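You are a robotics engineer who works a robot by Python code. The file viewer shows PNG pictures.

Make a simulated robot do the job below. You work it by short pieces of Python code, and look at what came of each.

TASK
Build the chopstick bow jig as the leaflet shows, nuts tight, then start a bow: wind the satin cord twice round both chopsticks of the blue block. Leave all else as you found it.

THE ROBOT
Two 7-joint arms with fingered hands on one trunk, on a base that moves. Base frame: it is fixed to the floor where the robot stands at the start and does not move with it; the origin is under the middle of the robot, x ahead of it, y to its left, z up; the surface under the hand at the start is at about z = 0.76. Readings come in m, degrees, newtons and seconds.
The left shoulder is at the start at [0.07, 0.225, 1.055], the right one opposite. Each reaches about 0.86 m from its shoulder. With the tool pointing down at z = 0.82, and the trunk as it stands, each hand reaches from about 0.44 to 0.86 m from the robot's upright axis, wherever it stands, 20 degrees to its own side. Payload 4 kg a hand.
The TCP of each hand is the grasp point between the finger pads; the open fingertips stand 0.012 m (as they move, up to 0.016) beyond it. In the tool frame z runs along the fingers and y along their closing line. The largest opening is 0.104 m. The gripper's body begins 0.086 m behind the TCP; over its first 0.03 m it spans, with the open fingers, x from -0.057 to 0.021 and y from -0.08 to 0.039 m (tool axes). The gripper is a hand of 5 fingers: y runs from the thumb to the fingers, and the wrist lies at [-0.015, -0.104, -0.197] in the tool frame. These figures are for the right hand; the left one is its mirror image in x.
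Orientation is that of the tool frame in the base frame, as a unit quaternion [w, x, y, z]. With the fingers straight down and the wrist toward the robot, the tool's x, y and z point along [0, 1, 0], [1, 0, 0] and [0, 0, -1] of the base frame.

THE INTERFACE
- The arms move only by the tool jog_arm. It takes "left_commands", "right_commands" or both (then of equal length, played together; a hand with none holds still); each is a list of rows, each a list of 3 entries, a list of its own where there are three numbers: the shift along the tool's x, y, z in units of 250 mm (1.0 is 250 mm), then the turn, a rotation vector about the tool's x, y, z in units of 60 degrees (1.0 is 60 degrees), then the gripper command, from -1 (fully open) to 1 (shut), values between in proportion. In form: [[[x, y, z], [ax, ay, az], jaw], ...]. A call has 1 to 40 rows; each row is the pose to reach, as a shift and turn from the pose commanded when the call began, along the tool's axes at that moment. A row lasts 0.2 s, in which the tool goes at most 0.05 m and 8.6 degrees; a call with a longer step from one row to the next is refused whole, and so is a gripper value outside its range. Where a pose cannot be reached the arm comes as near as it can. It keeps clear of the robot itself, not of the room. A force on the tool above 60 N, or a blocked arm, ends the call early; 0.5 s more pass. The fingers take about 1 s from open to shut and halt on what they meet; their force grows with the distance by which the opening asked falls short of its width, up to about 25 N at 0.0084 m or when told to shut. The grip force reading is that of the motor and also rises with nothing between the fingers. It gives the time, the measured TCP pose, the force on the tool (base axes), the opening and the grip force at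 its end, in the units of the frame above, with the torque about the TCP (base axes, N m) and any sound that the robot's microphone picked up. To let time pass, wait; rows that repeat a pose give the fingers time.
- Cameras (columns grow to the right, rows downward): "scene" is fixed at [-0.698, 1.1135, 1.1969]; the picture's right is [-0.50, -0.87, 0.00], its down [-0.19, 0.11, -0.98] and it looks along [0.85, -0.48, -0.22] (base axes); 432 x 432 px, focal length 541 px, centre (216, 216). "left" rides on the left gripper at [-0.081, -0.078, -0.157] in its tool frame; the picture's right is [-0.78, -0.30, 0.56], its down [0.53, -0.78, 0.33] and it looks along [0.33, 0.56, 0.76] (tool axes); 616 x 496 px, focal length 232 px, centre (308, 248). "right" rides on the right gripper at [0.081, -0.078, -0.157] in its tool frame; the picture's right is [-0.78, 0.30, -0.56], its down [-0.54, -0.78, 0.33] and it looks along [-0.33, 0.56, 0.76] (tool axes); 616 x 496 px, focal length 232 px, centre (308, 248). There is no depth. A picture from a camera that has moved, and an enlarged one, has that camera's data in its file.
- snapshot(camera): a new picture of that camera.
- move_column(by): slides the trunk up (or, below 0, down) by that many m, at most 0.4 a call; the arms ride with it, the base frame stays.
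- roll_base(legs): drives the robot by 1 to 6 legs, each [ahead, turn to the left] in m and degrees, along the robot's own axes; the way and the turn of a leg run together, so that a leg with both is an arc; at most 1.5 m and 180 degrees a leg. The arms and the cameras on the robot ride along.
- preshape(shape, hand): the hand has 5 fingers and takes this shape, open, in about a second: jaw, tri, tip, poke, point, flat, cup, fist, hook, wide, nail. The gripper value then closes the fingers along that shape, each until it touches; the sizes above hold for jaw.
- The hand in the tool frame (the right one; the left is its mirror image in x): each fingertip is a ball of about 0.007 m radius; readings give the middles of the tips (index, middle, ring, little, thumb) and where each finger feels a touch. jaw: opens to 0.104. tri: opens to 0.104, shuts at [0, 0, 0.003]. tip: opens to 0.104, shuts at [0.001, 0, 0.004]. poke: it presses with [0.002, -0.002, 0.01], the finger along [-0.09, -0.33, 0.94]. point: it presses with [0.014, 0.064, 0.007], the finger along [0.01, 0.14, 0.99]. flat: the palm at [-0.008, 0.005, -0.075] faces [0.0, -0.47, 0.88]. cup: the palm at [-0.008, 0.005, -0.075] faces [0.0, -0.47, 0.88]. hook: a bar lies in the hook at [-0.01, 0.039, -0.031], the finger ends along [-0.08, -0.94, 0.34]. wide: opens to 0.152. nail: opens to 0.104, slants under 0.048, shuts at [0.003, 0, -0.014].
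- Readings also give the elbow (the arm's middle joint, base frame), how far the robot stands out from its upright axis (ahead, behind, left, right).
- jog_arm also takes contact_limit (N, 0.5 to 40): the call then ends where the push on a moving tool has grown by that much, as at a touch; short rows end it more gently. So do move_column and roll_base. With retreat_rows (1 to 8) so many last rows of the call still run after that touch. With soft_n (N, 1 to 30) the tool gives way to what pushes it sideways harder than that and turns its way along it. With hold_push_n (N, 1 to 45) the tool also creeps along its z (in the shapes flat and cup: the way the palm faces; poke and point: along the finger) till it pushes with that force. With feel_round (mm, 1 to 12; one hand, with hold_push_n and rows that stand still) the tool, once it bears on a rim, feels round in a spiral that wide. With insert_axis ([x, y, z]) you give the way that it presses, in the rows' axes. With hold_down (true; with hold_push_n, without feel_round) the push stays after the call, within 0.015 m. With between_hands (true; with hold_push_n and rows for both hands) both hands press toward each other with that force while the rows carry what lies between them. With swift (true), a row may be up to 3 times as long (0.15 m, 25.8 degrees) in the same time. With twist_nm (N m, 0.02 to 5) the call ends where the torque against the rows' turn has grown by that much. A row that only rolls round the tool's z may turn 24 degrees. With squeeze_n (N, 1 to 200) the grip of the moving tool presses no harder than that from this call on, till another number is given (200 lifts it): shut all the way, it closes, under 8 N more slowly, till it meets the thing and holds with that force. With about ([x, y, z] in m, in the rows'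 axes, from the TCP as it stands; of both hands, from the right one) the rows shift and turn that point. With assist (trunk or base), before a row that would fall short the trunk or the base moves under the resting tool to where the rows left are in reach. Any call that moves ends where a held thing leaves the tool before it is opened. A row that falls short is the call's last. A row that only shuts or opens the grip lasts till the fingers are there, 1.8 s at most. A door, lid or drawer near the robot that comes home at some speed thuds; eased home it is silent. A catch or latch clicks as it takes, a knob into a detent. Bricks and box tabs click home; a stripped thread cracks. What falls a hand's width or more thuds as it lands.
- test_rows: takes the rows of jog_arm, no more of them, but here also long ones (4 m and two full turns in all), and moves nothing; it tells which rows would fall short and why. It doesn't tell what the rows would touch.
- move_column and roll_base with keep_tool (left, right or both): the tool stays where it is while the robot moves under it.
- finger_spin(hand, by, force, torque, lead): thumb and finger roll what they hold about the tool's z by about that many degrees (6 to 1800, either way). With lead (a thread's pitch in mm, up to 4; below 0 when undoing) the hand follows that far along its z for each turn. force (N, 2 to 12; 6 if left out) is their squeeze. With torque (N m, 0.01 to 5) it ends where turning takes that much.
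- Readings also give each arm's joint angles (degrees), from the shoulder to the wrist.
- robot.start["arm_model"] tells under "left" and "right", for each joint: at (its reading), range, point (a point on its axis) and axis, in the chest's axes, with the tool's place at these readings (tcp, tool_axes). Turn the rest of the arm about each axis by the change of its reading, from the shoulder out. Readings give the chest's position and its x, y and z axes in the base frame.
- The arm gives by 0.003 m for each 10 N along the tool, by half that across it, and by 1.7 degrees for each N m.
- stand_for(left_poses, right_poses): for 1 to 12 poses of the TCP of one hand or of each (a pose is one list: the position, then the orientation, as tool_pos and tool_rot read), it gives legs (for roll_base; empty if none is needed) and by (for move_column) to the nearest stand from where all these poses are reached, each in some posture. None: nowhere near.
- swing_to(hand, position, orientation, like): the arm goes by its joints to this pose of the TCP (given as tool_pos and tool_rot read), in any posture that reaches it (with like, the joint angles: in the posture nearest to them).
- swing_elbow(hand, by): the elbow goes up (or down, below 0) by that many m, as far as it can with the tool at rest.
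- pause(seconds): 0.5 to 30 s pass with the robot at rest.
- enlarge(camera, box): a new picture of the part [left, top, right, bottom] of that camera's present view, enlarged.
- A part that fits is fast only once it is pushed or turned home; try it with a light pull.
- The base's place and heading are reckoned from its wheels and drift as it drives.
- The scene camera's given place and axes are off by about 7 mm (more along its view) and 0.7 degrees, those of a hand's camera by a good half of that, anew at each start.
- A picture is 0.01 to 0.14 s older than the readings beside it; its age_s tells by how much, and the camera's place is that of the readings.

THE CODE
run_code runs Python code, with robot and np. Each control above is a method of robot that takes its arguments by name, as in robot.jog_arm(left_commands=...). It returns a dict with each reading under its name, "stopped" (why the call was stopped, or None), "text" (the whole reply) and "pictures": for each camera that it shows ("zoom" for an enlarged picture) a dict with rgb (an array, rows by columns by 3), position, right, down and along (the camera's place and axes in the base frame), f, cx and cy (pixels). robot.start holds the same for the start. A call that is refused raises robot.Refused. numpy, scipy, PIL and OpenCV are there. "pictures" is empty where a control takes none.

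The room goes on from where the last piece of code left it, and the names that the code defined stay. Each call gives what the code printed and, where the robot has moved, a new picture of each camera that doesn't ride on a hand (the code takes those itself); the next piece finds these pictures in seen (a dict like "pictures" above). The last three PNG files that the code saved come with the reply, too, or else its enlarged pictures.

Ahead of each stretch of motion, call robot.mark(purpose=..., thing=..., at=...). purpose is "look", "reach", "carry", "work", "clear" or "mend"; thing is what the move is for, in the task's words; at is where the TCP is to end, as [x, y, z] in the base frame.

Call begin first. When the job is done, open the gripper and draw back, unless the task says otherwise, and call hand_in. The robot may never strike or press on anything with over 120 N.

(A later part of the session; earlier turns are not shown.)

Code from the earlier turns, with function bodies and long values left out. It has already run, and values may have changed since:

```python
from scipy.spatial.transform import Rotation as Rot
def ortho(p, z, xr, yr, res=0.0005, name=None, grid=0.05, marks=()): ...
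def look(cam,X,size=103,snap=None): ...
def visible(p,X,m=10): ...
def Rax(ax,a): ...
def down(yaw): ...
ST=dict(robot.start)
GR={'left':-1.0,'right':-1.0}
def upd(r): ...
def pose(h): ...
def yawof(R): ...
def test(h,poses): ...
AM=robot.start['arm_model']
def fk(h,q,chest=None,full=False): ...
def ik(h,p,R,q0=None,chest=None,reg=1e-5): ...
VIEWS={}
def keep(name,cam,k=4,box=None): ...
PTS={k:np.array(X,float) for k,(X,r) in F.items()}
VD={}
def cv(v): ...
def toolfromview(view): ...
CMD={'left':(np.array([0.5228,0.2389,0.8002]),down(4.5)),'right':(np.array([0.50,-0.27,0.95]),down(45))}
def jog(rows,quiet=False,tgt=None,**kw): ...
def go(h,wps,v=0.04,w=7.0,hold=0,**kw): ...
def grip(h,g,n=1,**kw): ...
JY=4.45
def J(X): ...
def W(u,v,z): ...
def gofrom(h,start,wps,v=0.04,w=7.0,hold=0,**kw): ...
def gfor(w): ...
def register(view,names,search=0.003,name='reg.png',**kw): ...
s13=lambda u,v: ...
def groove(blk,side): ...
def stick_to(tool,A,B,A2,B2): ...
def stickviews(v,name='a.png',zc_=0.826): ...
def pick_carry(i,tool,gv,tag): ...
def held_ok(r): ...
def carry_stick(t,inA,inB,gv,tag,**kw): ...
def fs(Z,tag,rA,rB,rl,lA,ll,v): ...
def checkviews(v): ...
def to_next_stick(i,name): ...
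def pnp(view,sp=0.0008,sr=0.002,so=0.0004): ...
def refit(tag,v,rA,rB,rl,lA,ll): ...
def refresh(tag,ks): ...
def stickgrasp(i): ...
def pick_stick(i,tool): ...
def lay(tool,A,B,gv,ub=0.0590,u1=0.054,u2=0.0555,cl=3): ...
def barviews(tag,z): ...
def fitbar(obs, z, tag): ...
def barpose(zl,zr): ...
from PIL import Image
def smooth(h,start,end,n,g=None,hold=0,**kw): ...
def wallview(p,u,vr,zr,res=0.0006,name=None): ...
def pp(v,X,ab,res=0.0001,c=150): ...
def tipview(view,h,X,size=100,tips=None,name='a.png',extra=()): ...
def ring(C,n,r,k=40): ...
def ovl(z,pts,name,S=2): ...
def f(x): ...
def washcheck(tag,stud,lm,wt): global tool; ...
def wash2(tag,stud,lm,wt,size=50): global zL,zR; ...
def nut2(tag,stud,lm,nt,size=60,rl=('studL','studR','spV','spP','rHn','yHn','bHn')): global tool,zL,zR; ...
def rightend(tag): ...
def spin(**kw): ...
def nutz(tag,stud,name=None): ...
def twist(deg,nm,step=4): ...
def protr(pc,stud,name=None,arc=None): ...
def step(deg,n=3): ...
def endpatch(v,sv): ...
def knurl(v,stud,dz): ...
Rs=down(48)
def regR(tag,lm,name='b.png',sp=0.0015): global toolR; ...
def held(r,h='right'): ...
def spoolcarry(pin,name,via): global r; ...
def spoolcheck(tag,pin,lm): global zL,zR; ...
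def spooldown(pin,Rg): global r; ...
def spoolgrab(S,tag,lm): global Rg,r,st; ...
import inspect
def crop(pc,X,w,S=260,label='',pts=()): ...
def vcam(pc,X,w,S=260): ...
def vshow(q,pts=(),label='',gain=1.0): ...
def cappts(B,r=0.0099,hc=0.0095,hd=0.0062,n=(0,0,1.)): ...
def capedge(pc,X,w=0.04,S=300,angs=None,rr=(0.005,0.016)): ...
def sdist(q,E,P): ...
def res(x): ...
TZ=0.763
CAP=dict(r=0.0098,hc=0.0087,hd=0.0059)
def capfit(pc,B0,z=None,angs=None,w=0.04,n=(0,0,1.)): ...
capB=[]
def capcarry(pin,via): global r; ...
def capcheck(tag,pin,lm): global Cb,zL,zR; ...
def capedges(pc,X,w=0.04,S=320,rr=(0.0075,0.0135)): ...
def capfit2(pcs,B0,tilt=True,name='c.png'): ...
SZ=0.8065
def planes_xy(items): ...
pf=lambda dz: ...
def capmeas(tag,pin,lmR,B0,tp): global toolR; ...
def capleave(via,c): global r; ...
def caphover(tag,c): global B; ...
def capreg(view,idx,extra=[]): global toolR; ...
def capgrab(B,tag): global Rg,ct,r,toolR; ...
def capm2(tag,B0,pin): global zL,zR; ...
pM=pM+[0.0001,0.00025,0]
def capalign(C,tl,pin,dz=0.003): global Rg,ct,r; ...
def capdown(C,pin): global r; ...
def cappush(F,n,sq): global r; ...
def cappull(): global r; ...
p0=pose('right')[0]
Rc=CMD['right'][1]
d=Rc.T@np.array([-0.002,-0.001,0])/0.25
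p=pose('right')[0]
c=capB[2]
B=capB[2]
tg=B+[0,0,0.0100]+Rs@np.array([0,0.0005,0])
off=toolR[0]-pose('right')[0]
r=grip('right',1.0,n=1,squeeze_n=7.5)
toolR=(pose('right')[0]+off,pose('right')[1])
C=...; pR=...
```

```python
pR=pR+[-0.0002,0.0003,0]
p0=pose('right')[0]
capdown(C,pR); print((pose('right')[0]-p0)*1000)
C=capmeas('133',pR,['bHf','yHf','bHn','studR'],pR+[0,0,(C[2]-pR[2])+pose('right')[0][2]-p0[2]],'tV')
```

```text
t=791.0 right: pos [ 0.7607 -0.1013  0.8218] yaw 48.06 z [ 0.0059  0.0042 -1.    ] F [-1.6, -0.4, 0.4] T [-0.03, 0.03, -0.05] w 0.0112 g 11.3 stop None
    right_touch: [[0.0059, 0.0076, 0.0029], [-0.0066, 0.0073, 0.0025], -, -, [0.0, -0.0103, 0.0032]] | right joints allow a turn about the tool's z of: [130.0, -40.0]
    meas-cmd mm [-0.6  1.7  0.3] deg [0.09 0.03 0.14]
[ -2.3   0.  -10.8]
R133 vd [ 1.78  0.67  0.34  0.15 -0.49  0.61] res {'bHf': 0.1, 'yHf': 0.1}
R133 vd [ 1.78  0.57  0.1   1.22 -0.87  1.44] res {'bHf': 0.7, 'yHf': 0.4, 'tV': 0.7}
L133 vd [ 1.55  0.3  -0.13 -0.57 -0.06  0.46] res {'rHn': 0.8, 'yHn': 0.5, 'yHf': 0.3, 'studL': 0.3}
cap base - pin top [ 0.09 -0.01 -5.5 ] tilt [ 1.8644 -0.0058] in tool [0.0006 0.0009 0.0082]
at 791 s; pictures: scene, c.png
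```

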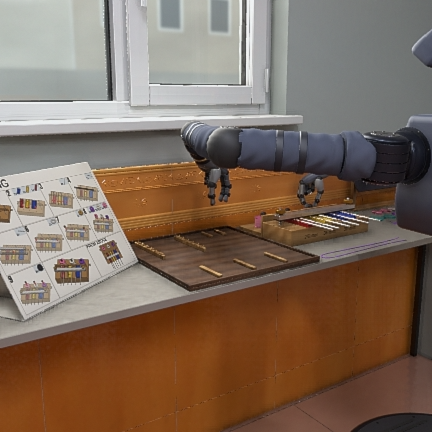

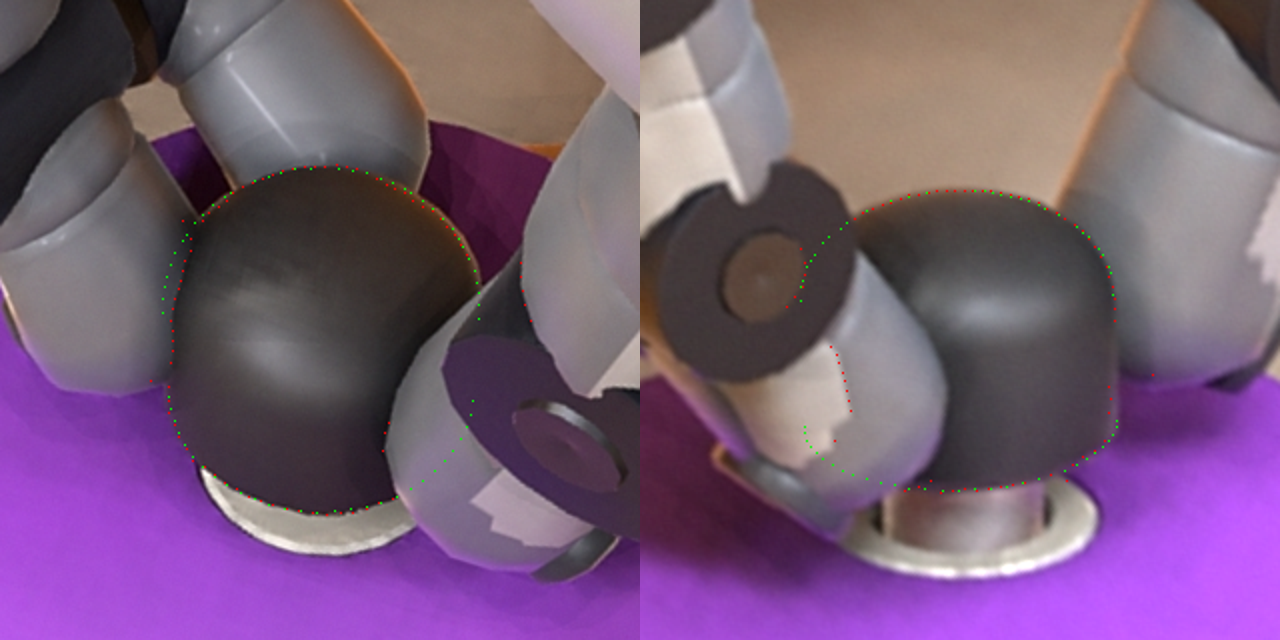

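```python
robot.mark(purpose='work',thing='cap',at=[0.761,-0.101,0.817])
cappush(14,9,20)
if r.get('heard'):
    cappull()
C=capmeas('134',pR,['bHf','yHf','bHn','studR'],pR+[0,0,-0.008],'tV')
```

```text
t=793.0 right: pos [ 0.7606 -0.1005  0.8163] yaw 47.91 z [ 0.0111  0.0065 -0.9999] F [-5.4, -2.8, 13.5] T [-0.07, 0.07, -0.03] w 0.0106 g 19.7 stop None
    left_mean force: [0.0, 0.22, 0.18] | right_mean force: [-4.49, -1.56, 10.04] | right_touch: [[0.0072, 0.0064, 0.0013], [-0.0061, 0.0062, 0.0028], -, -, [-0.0001, -0.0115, 0.0045]] | right joints allow a turn about the tool's z of: [130.0, -40.0] | heard: snap
    meas-cmd mm [0. 0. 0.] deg [0. 0. 0.]
sank [-0.1  0.8 -5.5] snap
t=795.2 right: pos [ 0.7599 -0.101   0.8185] yaw 48.27 z [ 0.0019 -0.0007 -1.    ] F [-2.8, 1.5, -6.0] T [-0.01, -0.03, 0.03] w 0.011 g 9.8 stop None
    right_touch: [[0.006, 0.0091, 0.0018], [-0.0044, 0.0067, 0.0034], -, -, [0.0, -0.0093, 0.001]] | right joints allow a turn about the tool's z of: [130.0, -40.0]
    meas-cmd mm [ -0.7  -0.5 -14.8] deg [-0.41  0.53  0.36]
rise mm [-0.7 -0.5  2.2] None
R134 vd [ 2.05  0.74  0.4   0.11 -0.55  1.23] res {'bHf': 0.2, 'yHf': 0.2}
R134 vd [ 1.85  0.69  0.24  0.75 -2.34  2.28] res {'bHf': 0.9, 'yHf': 0.5, 'tV': 1.1}
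L134 vd [ 1.46  0.29 -0.15 -0.58 -0.12  0.4 ] res {'rHn': 1.0, 'yHn': 0.7, 'yHf': 0.3, 'studL': 0.4}
cap base - pin top [-0.08 -0.06 -7.86] tilt [-1.8059  3.009 ] in tool [-0.0001  0.0011  0.0077]
at 795 s; pictures: scene, c.png
```

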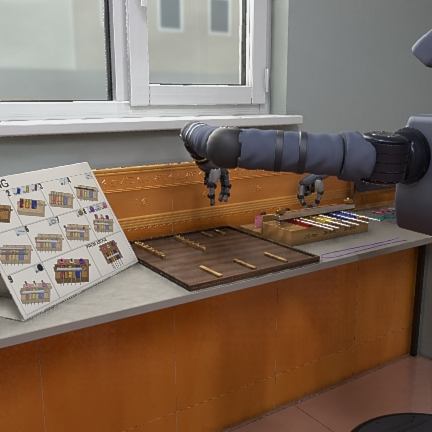

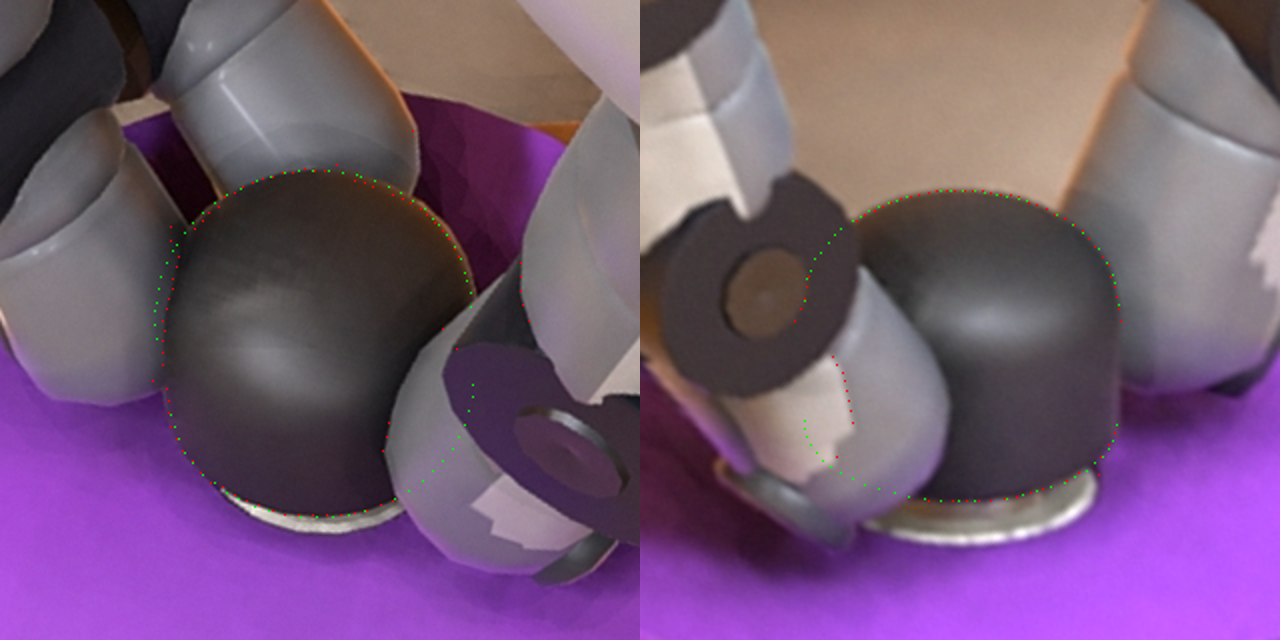

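```python
ortho(cv('R114'),TZ+0.0015,(0.37,0.58),(-0.26,0.06),0.0003,'a.png',grid=0.02)
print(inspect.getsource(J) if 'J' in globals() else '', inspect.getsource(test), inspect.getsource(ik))
best=[]
for k in VIEWS:
    try: pc=cv(k)
    except: continue
    X=np.array([0.405,0.14,TZ])
    if visible(pc,X,40) and visible(pc,np.array([0.44,-0.2,TZ]),10): best.append((round(float(np.linalg.norm(X-pc['position'])),2),k))
print(sorted(best)[:20], [k for d,k in best][-8:])
ortho(cv('R131'),TZ+0.02,(0.36,0.66),(-0.62,-0.28),0.0004,'b.png')
```

```text
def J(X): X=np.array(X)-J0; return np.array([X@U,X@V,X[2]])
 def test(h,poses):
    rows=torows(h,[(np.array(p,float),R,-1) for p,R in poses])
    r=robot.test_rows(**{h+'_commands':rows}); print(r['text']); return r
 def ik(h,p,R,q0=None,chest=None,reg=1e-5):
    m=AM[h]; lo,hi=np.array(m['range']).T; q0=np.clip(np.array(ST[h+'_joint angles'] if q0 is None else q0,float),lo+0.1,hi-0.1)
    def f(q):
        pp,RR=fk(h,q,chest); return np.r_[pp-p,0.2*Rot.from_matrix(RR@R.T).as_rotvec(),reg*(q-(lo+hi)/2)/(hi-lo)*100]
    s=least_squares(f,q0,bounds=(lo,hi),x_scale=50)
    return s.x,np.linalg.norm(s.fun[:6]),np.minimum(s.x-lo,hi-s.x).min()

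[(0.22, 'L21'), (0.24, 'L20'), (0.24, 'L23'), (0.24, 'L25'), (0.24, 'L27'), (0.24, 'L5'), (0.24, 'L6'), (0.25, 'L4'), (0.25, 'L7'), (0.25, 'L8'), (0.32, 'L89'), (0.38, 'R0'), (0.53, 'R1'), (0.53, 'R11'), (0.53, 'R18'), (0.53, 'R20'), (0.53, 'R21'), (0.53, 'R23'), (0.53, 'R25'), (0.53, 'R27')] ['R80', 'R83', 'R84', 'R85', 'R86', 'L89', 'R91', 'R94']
at 795 s; pictures: a.png, b.png
```

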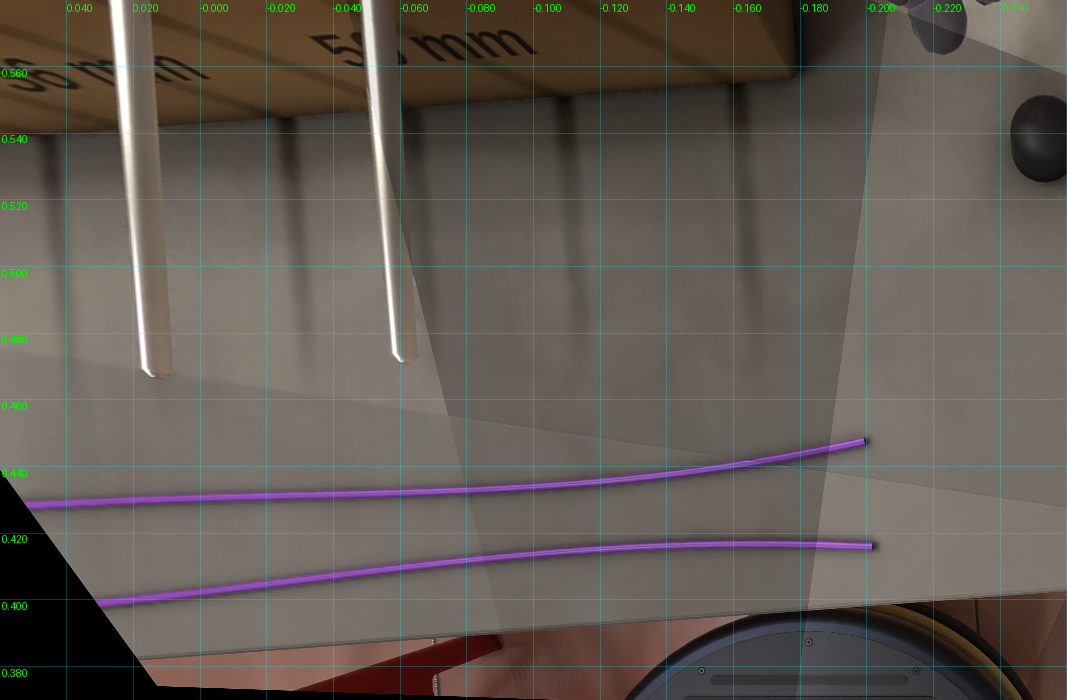

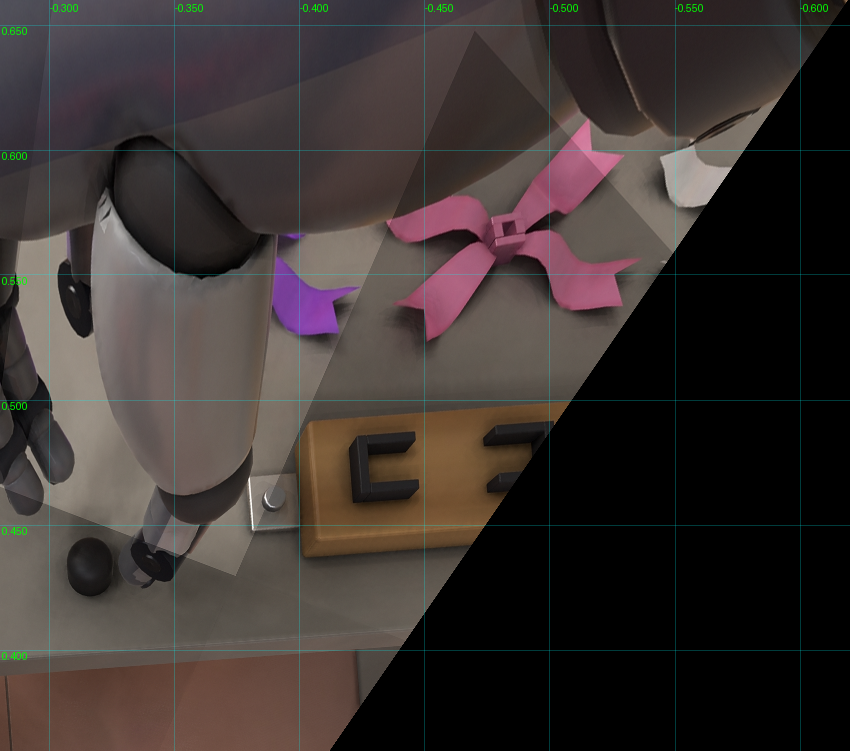

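```python
ortho(cv('L21'),TZ+0.0012,(0.35,0.56),(-0.24,0.22),0.0004,'a.png',grid=0.02)
# chopstick tips and thickness
q=vcam(cv('R114'),W(-0.15,-0.103,0.826),0.07,700); vshow(q,[W(-0.171,-0.103,0.826),W(-0.13,-0.103,0.826)]).save('b.png')
for k in ['R94','R95','R96','R97','R98','R99','R100','L72','L73','L74','L78','L79','L80','L83','L84','L85']:
    print(k,VIEWS[k]['tool'][0],round(yawof(VIEWS[k]['tool'][1])))
print(AM['right']['range'])
```

```text
R94 [ 0.4964 -0.2711  0.9508] 45
R95 [ 0.6294 -0.1534  0.8788] 60
R96 [ 0.6308 -0.1538  0.8571] 60
R97 [ 0.6337 -0.1611  0.8568] 24
R98 [ 0.6316 -0.16    0.8581] 24
R99 [ 0.6262 -0.1471  0.8563] 55
R100 [ 0.6286 -0.1517  0.8573] 55
L72 [0.6064 0.1417 0.886 ] -60
L73 [0.606  0.1412 0.8696] -60
L74 [0.6059 0.1414 0.8638] -60
L78 [0.6058 0.1442 0.8703] -53
L79 [0.6058 0.1429 0.8584] -53
L80 [0.6058 0.1418 0.8588] -53
L83 [ 0.6271 -0.1515  0.8855] -60
L84 [ 0.6286 -0.1534  0.8652] -60
L85 [ 0.6291 -0.1503  0.8612] -60
[[-66.0, 170.0], [-23.0, 147.0], [-147.0, 147.0], [2.0, 144.0], [-164.0, 164.0], [-115.0, 115.0], [-172.0, 172.0]]
at 795 s; pictures: a.png, b.png
```

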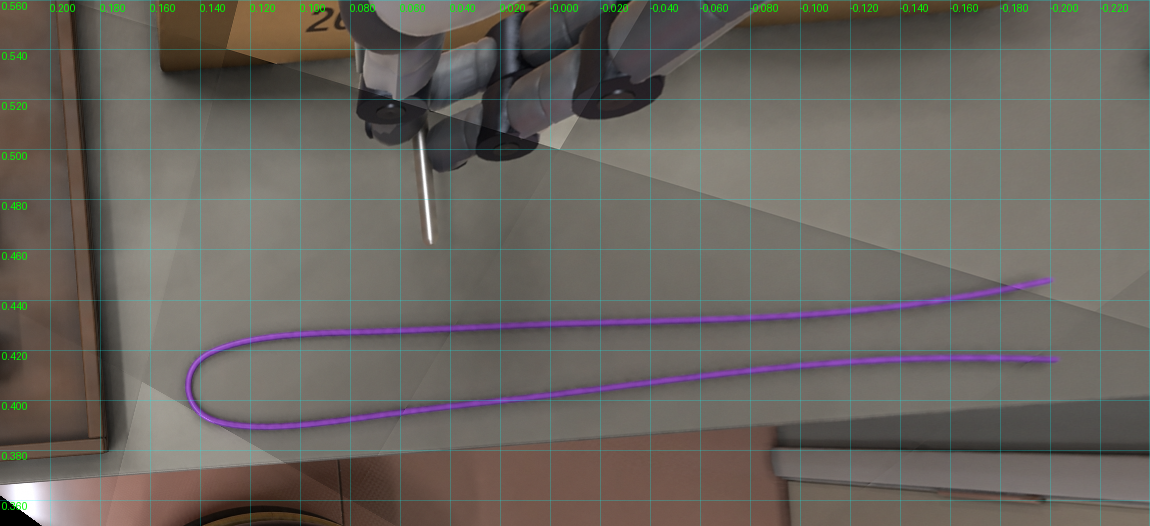

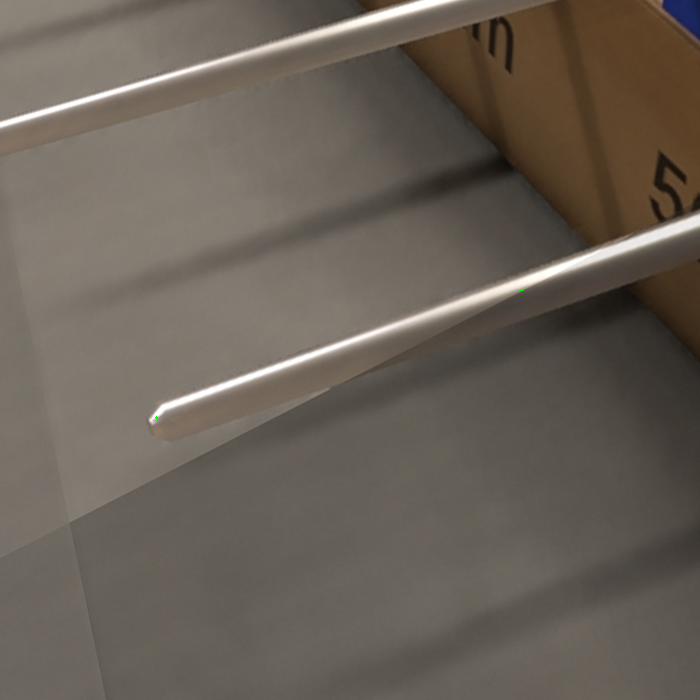

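```python
def quat(R):
    x,y,z,w=Rot.from_matrix(R).as_quat(); return [float(w),float(x),float(y),float(z)]
R0c=down(JY if 'JY' in globals() else 4.45)
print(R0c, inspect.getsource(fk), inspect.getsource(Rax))
def pitch(R,a): return Rax(np.array([-np.sin(np.radians(4.45)),np.cos(np.radians(4.45)),0]),-a)@R
ps=[(np.array([0.444,-0.175,0.773]),down(10)),(W(-0.225,-0.14,0.805),R0c),(W(-0.225,-0.03,0.805),R0c),(W(-0.125,-0.03,0.805),R0c),(W(-0.10,-0.03,1.0),R0c),(W(-0.10,-0.03,1.15),R0c),(W(-0.10,-0.25,1.05),R0c),(W(-0.11,-0.33,0.9),R0c),(W(-0.125,-0.16,0.805),R0c)]
print(robot.stand_for(right_poses=[[float(a) for a in p]+quat(R) for p,R in ps])['text'])
print(ST['chest position'],ST['chest axes'],ST['robot x, y, heading'],ST['stands out'],ST['trunk travel left (down, up)'])
```

```text
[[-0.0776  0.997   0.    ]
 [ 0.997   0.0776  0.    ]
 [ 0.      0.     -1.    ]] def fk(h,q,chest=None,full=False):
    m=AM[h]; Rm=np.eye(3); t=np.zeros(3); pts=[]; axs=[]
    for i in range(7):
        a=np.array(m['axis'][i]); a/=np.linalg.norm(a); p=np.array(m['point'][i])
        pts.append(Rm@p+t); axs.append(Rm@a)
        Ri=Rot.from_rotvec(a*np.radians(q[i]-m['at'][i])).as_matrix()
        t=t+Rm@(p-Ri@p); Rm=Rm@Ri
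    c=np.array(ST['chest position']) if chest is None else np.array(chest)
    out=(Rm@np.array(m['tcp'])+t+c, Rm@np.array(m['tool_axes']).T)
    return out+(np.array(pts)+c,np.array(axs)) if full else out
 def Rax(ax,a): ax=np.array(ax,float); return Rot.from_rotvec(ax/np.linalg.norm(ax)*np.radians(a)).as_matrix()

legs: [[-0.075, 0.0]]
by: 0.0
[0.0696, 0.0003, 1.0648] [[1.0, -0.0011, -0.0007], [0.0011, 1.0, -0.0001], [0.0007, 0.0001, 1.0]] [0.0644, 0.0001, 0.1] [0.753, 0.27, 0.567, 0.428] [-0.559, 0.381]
at 795 s; pictures: scene
```

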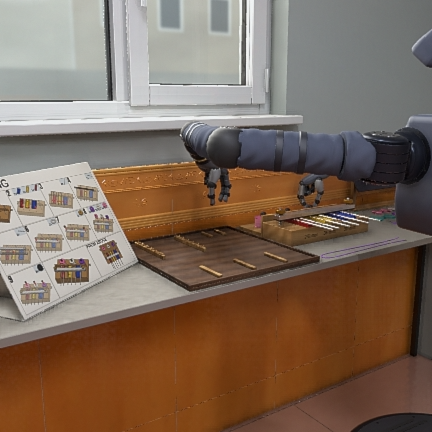

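```python
for bx in [-0.01,-0.06,-0.10,-0.15]:
    q=np.array([40,20,-50,95,40,-70,0.]); out=[]
    for p,R in ps:
        q,e,m=ik('right',p,R,q0=q,chest=[bx,0,1.065],reg=1e-4); out.append((round(e*1000,1),round(m),))
    print(bx,out,np.round(q))
print(ST['right_joint angles'])
```

```text
-0.01 [(np.float64(0.1), 13), (np.float64(0.1), 3), (np.float64(0.1), 4), (np.float64(0.1), 17), (np.float64(0.1), 12), (np.float64(0.1), 6), (np.float64(0.1), 13), (np.float64(0.1), 34), (np.float64(0.1), 23)] [ 49.  46. -53. 121.  38. -86.  54.]
-0.06 [(np.float64(0.1), 22), (np.float64(0.1), 13), (np.float64(0.1), 11), (np.float64(0.1), 22), (np.float64(0.1), 14), (np.float64(0.1), 7), (np.float64(0.1), 16), (np.float64(0.1), 35), (np.float64(0.1), 32)] [ 52.  42. -53. 110.  39. -83.  49.]
-0.1 [(np.float64(0.1), 31), (np.float64(0.1), 21), (np.float64(0.1), 16), (np.float64(0.1), 27), (np.float64(0.1), 17), (np.float64(0.1), 9), (np.float64(0.1), 18), (np.float64(0.1), 35), (np.float64(0.1), 35)] [ 55.  38. -53. 101.  39. -80.  44.]
-0.15 [(np.float64(0.1), 41), (np.float64(0.1), 30), (np.float64(0.1), 22), (np.float64(0.1), 32), (np.float64(0.1), 21), (np.float64(0.1), 14), (np.float64(0.1), 21), (np.float64(0.1), 36), (np.float64(0.1), 38)] [ 58.  32. -52.  88.  39. -77.  37.]
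[76.4, 25.8, -72.9, 63.4, 83.2, -58.2, -15.4]
at 795 s; pictures: none, as the robot has not moved
```

```python
p=pose('right')[0]
robot.mark(purpose='clear',thing='cap',at=[0.73,-0.14,0.92])
r=grip('right',gfor(0.034))
CMD['right']=pose('right'); p=pose('right')[0]
r=go('right',[(p+[0,0,0.035],None,None,0.014),((0.725,-0.14,0.925),down(35),gfor(0.05),0.04)])
keep('R135','right'); VD['R135']=np.zeros(6); Image.fromarray(VIEWS['R135']['rgb']).resize((1232,992)).save('a.png')
robot.mark(purpose='reach',thing='satin cord',at=[0.444,-0.175,0.773])
r=upd(robot.roll_base(legs=[[-0.16,0]])); print(r['stopped'],ST['robot x, y, heading'],ST['chest position'])
r=upd(robot.preshape(shape='tip',hand='right')); GR['right']=-1
CMD['right']=pose('right'); CMD['left']=pose('left'); print(CMD['right'][0],CMD['left'][0])
keep('R136','right'); VD['R136']=np.zeros(6); keep('L136','left'); VD['L136']=np.zeros(6)
Image.fromarray(VIEWS['R136']['rgb']).resize((1232,992)).save('b.png'); Image.fromarray(VIEWS['L136']['rgb']).resize((1232,992)).save('c.png')
```

```text
t=798.0 right: pos [ 0.76   -0.1021  0.8174] yaw 48.27 z [ 0.0019 -0.0007 -1.    ] F [-0.1, -0.6, 0.9] T [0.02, 0.01, -0.02] w 0.0367 g 0.1 stop None
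    left_mean force: [0.08, 0.21, 0.05] | right_mean force: [-0.16, 0.35, -0.26] | right joints allow a turn about the tool's z of: [130.0, -40.0]
    meas-cmd mm [ -0.6  -1.6 -15.9] deg [-0.41  0.53  0.36]
t=799.9 right: pos [ 0.7256 -0.139   0.9299] yaw 34.56 z [ 0.0073  0.0052 -1.    ] F [-0.4, -0.8, 0.4] T [0.04, 0.0, 0.01] w 0.0504 g 0.1 stop None
    right joints allow a turn about the tool's z of: [140.0, -70.0]
    meas-cmd mm [0.6 1.  4.9] deg [ 0.3  -0.42 -0.44]
None [-0.0907, -0.0011, -0.2] [-0.0869, -0.0009, 1.0618]
[ 0.5678 -0.1397  0.9305] [0.5013 0.3306 0.8987]
at 802 s; pictures: scene, a.png, b.png, c.png
```

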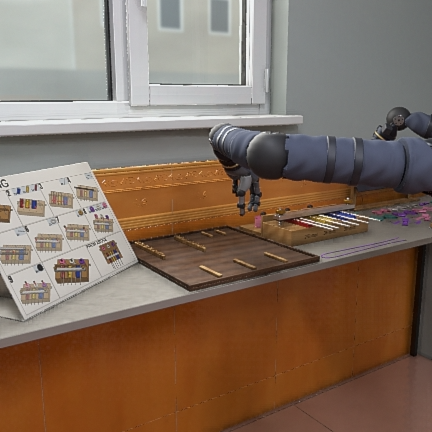

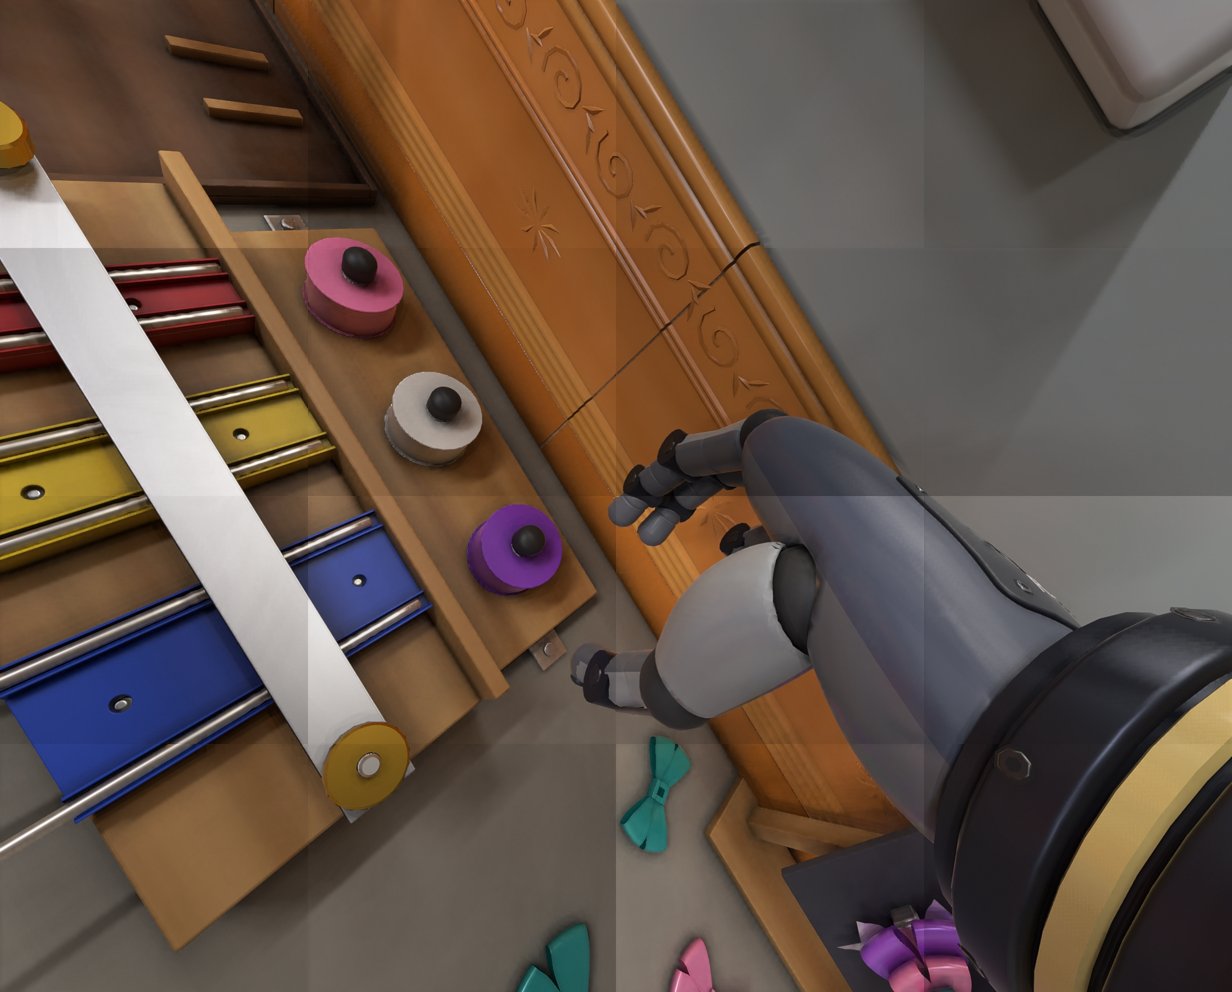

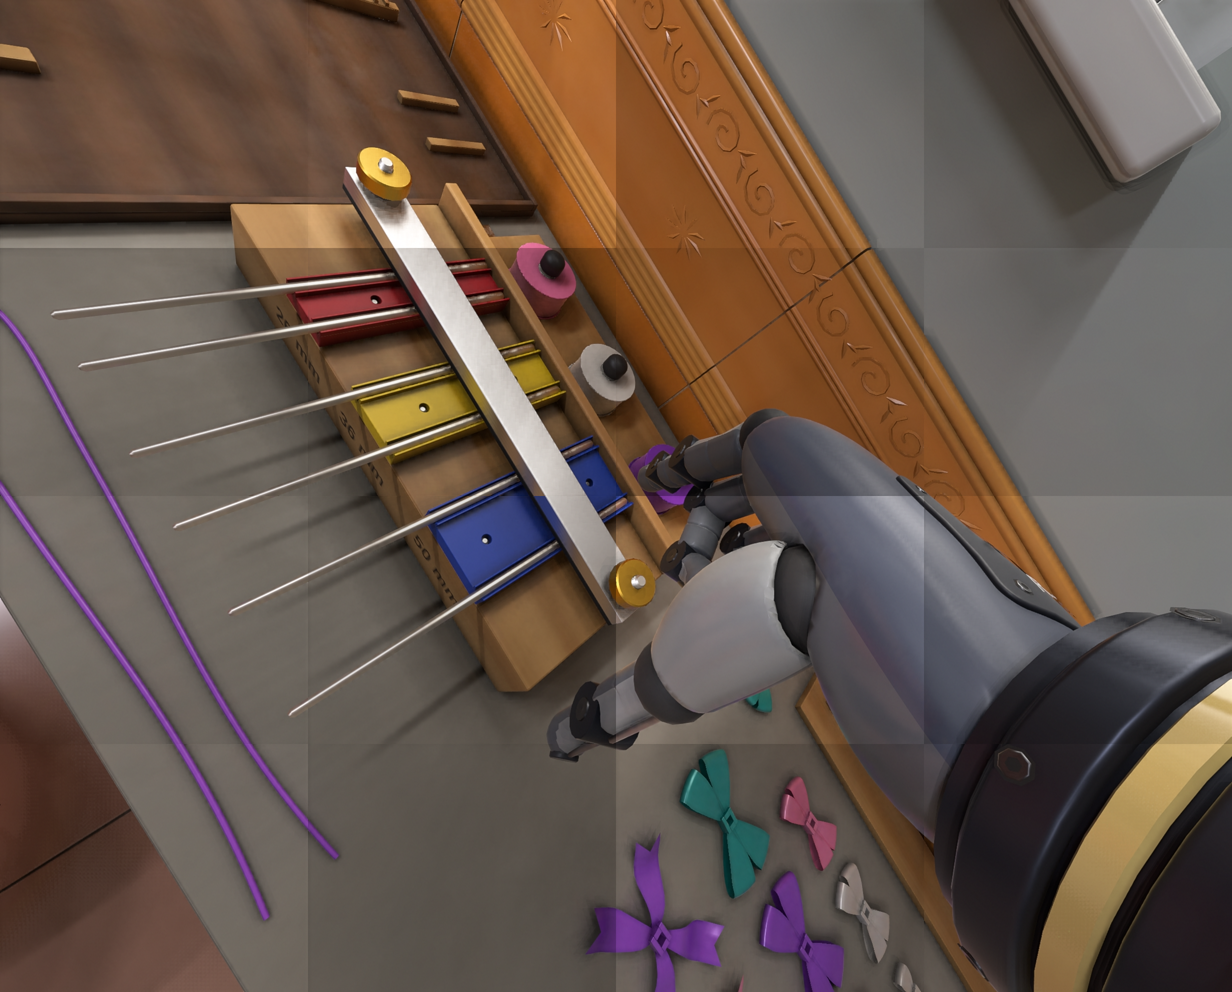

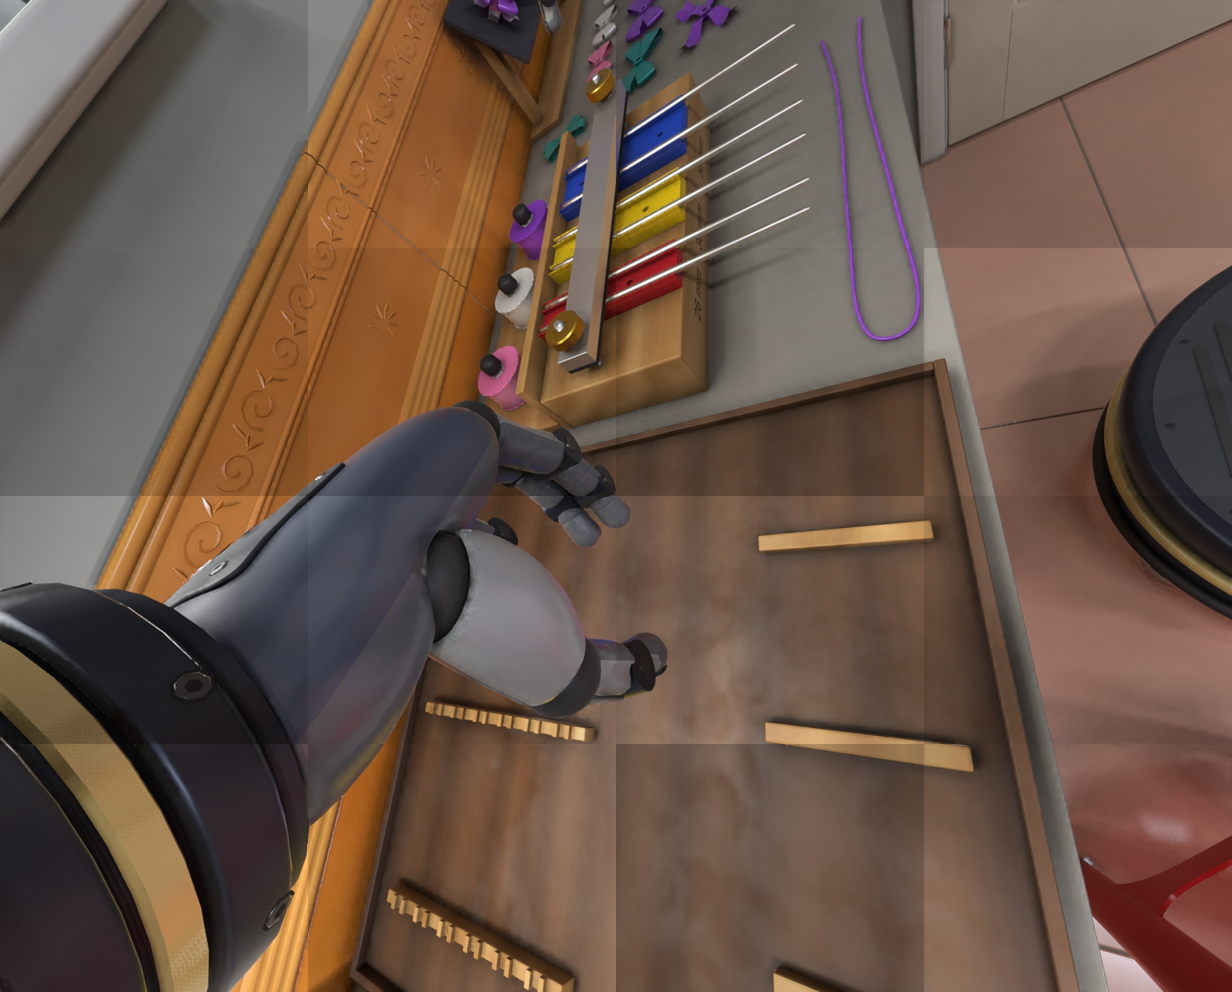

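```python
register('R136',['studL','studR','rHn','yHn','bHn','bHf','yHf'],name='a.png',search=0.006,sp=0.004,sr=0.005); toolR=toolfromview('R136'); print(toolR[0]-pose('right')[0],yawof(toolR[1])-yawof(pose('right')[1]))
register('L136',['studL','studR','rHn','yHn','bHn','bHf','yHf'],name=None,search=0.006,sp=0.004,sr=0.005)
G0=np.array([0.4437,-0.178,TZ])
Rp=down(10)
r=gofrom('right',toolR,[((0.50,-0.175,0.895),down(22),gfor(0.05),0.04),(G0+[0.006,-0.002,0.07],down(12),gfor(0.02),0.035),(G0+[0,0,0.03],Rp,gfor(0.015),0.015)])
regR('137',['studL','studR','rHn','yHn','bHn'],name=None,sp=0.003)
print(ST['right_fingertips'])
tipview('R137','right',G0+[0,0,0.012],140,extra=[G0+[0,0,0.0012]],name='b.png')
Image.fromarray(VIEWS['R137']['rgb']).resize((1232,992)).save('c.png')
```

```text
R136 vd [-3.    1.65 -0.43  0.26 -1.63  1.34] res {'studL': 0.4, 'studR': 0.2, 'rHn': 0.4, 'yHn': 0.5, 'bHn': 0.6, 'bHf': 0.2}
[-0.0019  0.003  -0.0001] 0.1889884697452615
L136 vd [-3.52 -2.35 -0.21 -0.71  1.27 -2.74] res {'yHf': 0.0}
t=804.6 right: pos [ 0.446  -0.1798  0.7927] yaw 9.82 z [-0.0028 -0.0002 -1.    ] F [-0.4, 0.2, 0.9] T [0.01, 0.02, -0.01] w 0.0173 g 0.1 stop None
    right joints allow a turn about the tool's z of: [120.0, -210.0]
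    meas-cmd mm [ 0.9  0.8 -0.7] deg [-0.01  0.05  0.01]
R137 vd [-0.69  0.89  2.4  -0.31 -0.18  0.44] res {'yHn': 0.2, 'bHn': 0.1}
toolR [ 0.4448 -0.1775  0.7939] read [ 0.446  -0.1798  0.7927] 10.03 [-0.0043  0.0008 -1.    ]
[[0.0013, 0.0092, 0.0025], [-0.009, -0.0029, -0.0482], [-0.0251, -0.007, -0.0552], [-0.0354, -0.0076, -0.0628], [-0.0001, -0.0138, 0.0015]]
at 805 s; pictures: scene, a.png, b.png, c.png
```

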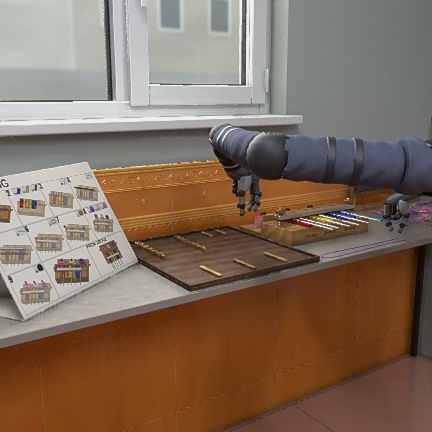

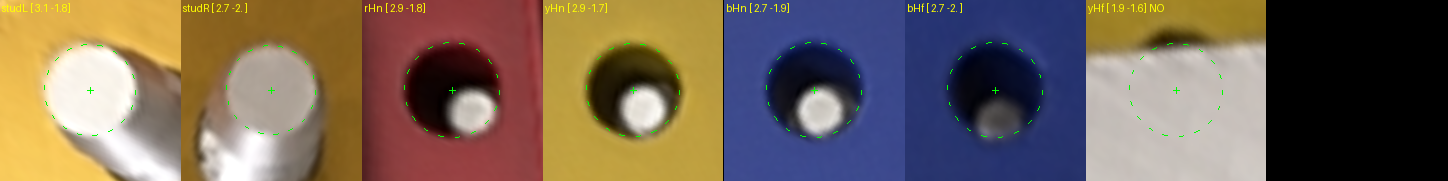

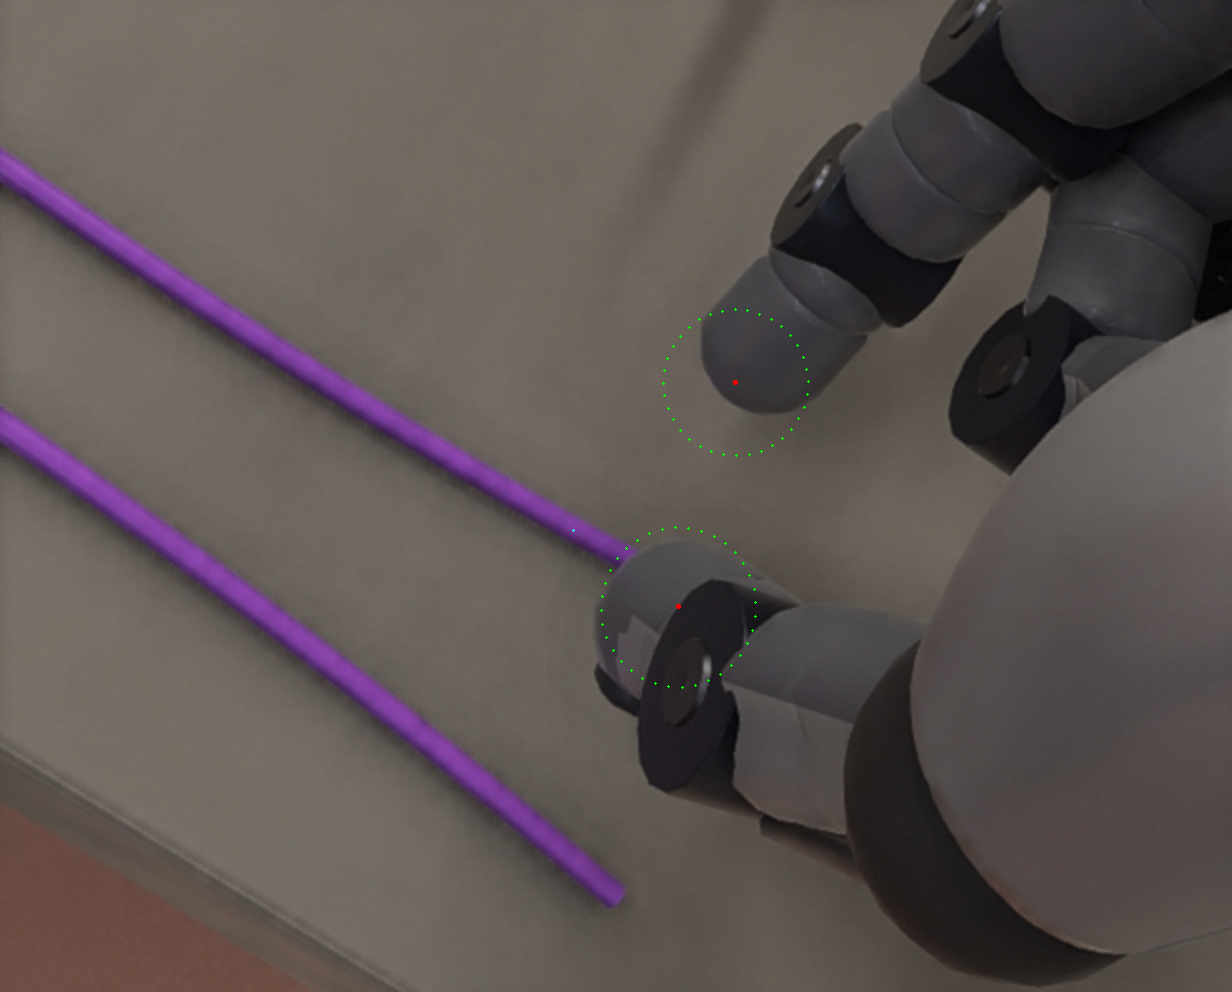

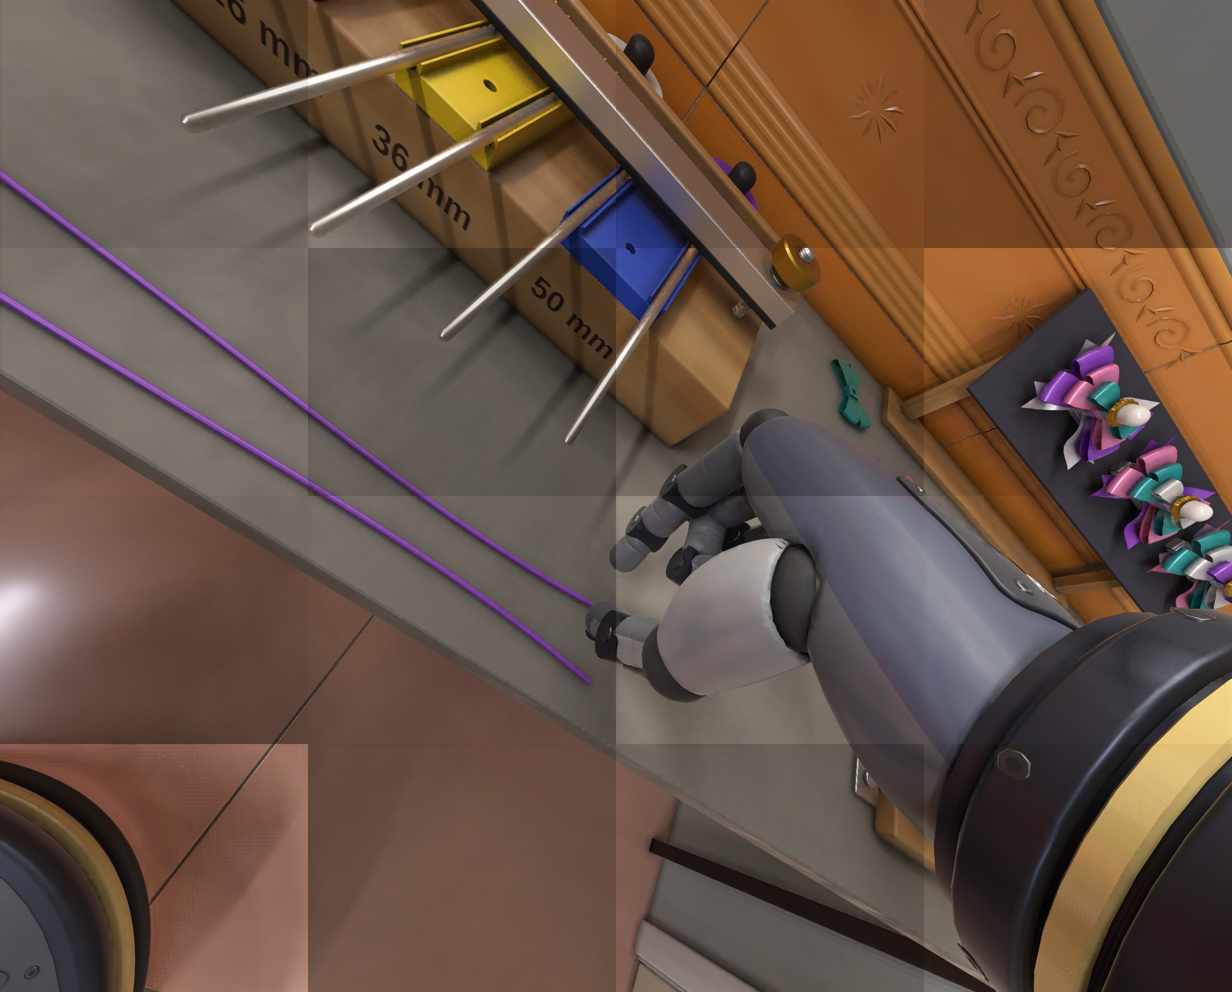

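```python
tg=G0+[0,0,0.0075]
r=gofrom('right',toolR,[(tg+[0,0,0.012],Rp,None,0.006),(tg+[0,0,0.005],Rp,None,0.003),(tg-[0,0,0.002],Rp,None,0.0015)],contact_limit=3)
pA=pose('right')[0]
r=jog({'right':[[[0,0,0],[0,0,0],-0.5*0+GR['right']]]*3+[[[0,0,0],[0,0,0],1.0]]*6},hold_push_n=4,squeeze_n=15)
print(ST['right_fingertips'], (pose('right')[0]-pA)*1000)
regR('138',['studL','studR','rHn','yHn','bHn'],name=None,sp=0.003)
tipview('R138','right',G0+[0,0,0.004],70,extra=[G0+[0,0,0.0012]],name='a.png')
z=look('left',G0+[0,0,0.02],60); Image.fromarray(z['rgb']).resize((1232,992),Image.BICUBIC).save('b.png')
```

```text
t=806.8 right: pos [ 0.4455 -0.179   0.772 ] yaw 9.82 z [ 0.0013  0.0015 -1.    ] F [1.1, -0.3, 0.6] T [0.04, 0.01, 0.0] w 0.0179 g 0.0 stop stopped in row 8 (right hand): the force on the tool changed by as much as was asked; the commanded pose now lies on the row's line, as far along as the tool got
    right_touch: [-, -, -, -, [0.0037, -0.0192, 0.0123]] | right joints allow a turn about the tool's z of: [120.0, -210.0] | stopped in row 8 (right hand): the force on the tool changed by as much as was asked; the commanded pose now lies on the row's line, as far along as the tool got
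    meas-cmd mm [0. 0. 0.] deg [0. 0. 0.]
t=809.1 right: pos [ 0.4452 -0.1794  0.7718] yaw 9.82 z [ 0.0013  0.0015 -1.    ] F [0.3, -0.3, 3.6] T [0.03, -0.02, -0.01] w 0.0 g 14.7 stop None
    left_mean force: [0.02, 0.03, 0.02] | right_mean force: [-0.14, 0.15, 3.51] | right joints allow a turn about the tool's z of: [120.0, -210.0]
    meas-cmd mm [0. 0. 0.] deg [0. 0. 0.]
[[0.0017, 0.0034, 0.0043], [-0.0089, -0.0027, -0.0524], [-0.0244, -0.0075, -0.0613], [-0.0358, -0.0074, -0.067], [-0.001, -0.0044, 0.0026]] [-0.3 -0.4 -0.2]
R138 vd [-0.87  1.64  0.51  0.27 -0.02  0.15] res {'yHn': 0.0, 'bHn': 0.0}
toolR [ 0.4436 -0.1777  0.7725] read [ 0.4452 -0.1794  0.7718] 9.94 [ 0.0025  0.0012 -1.    ]
at 809 s; pictures: scene, a.png, b.png
```

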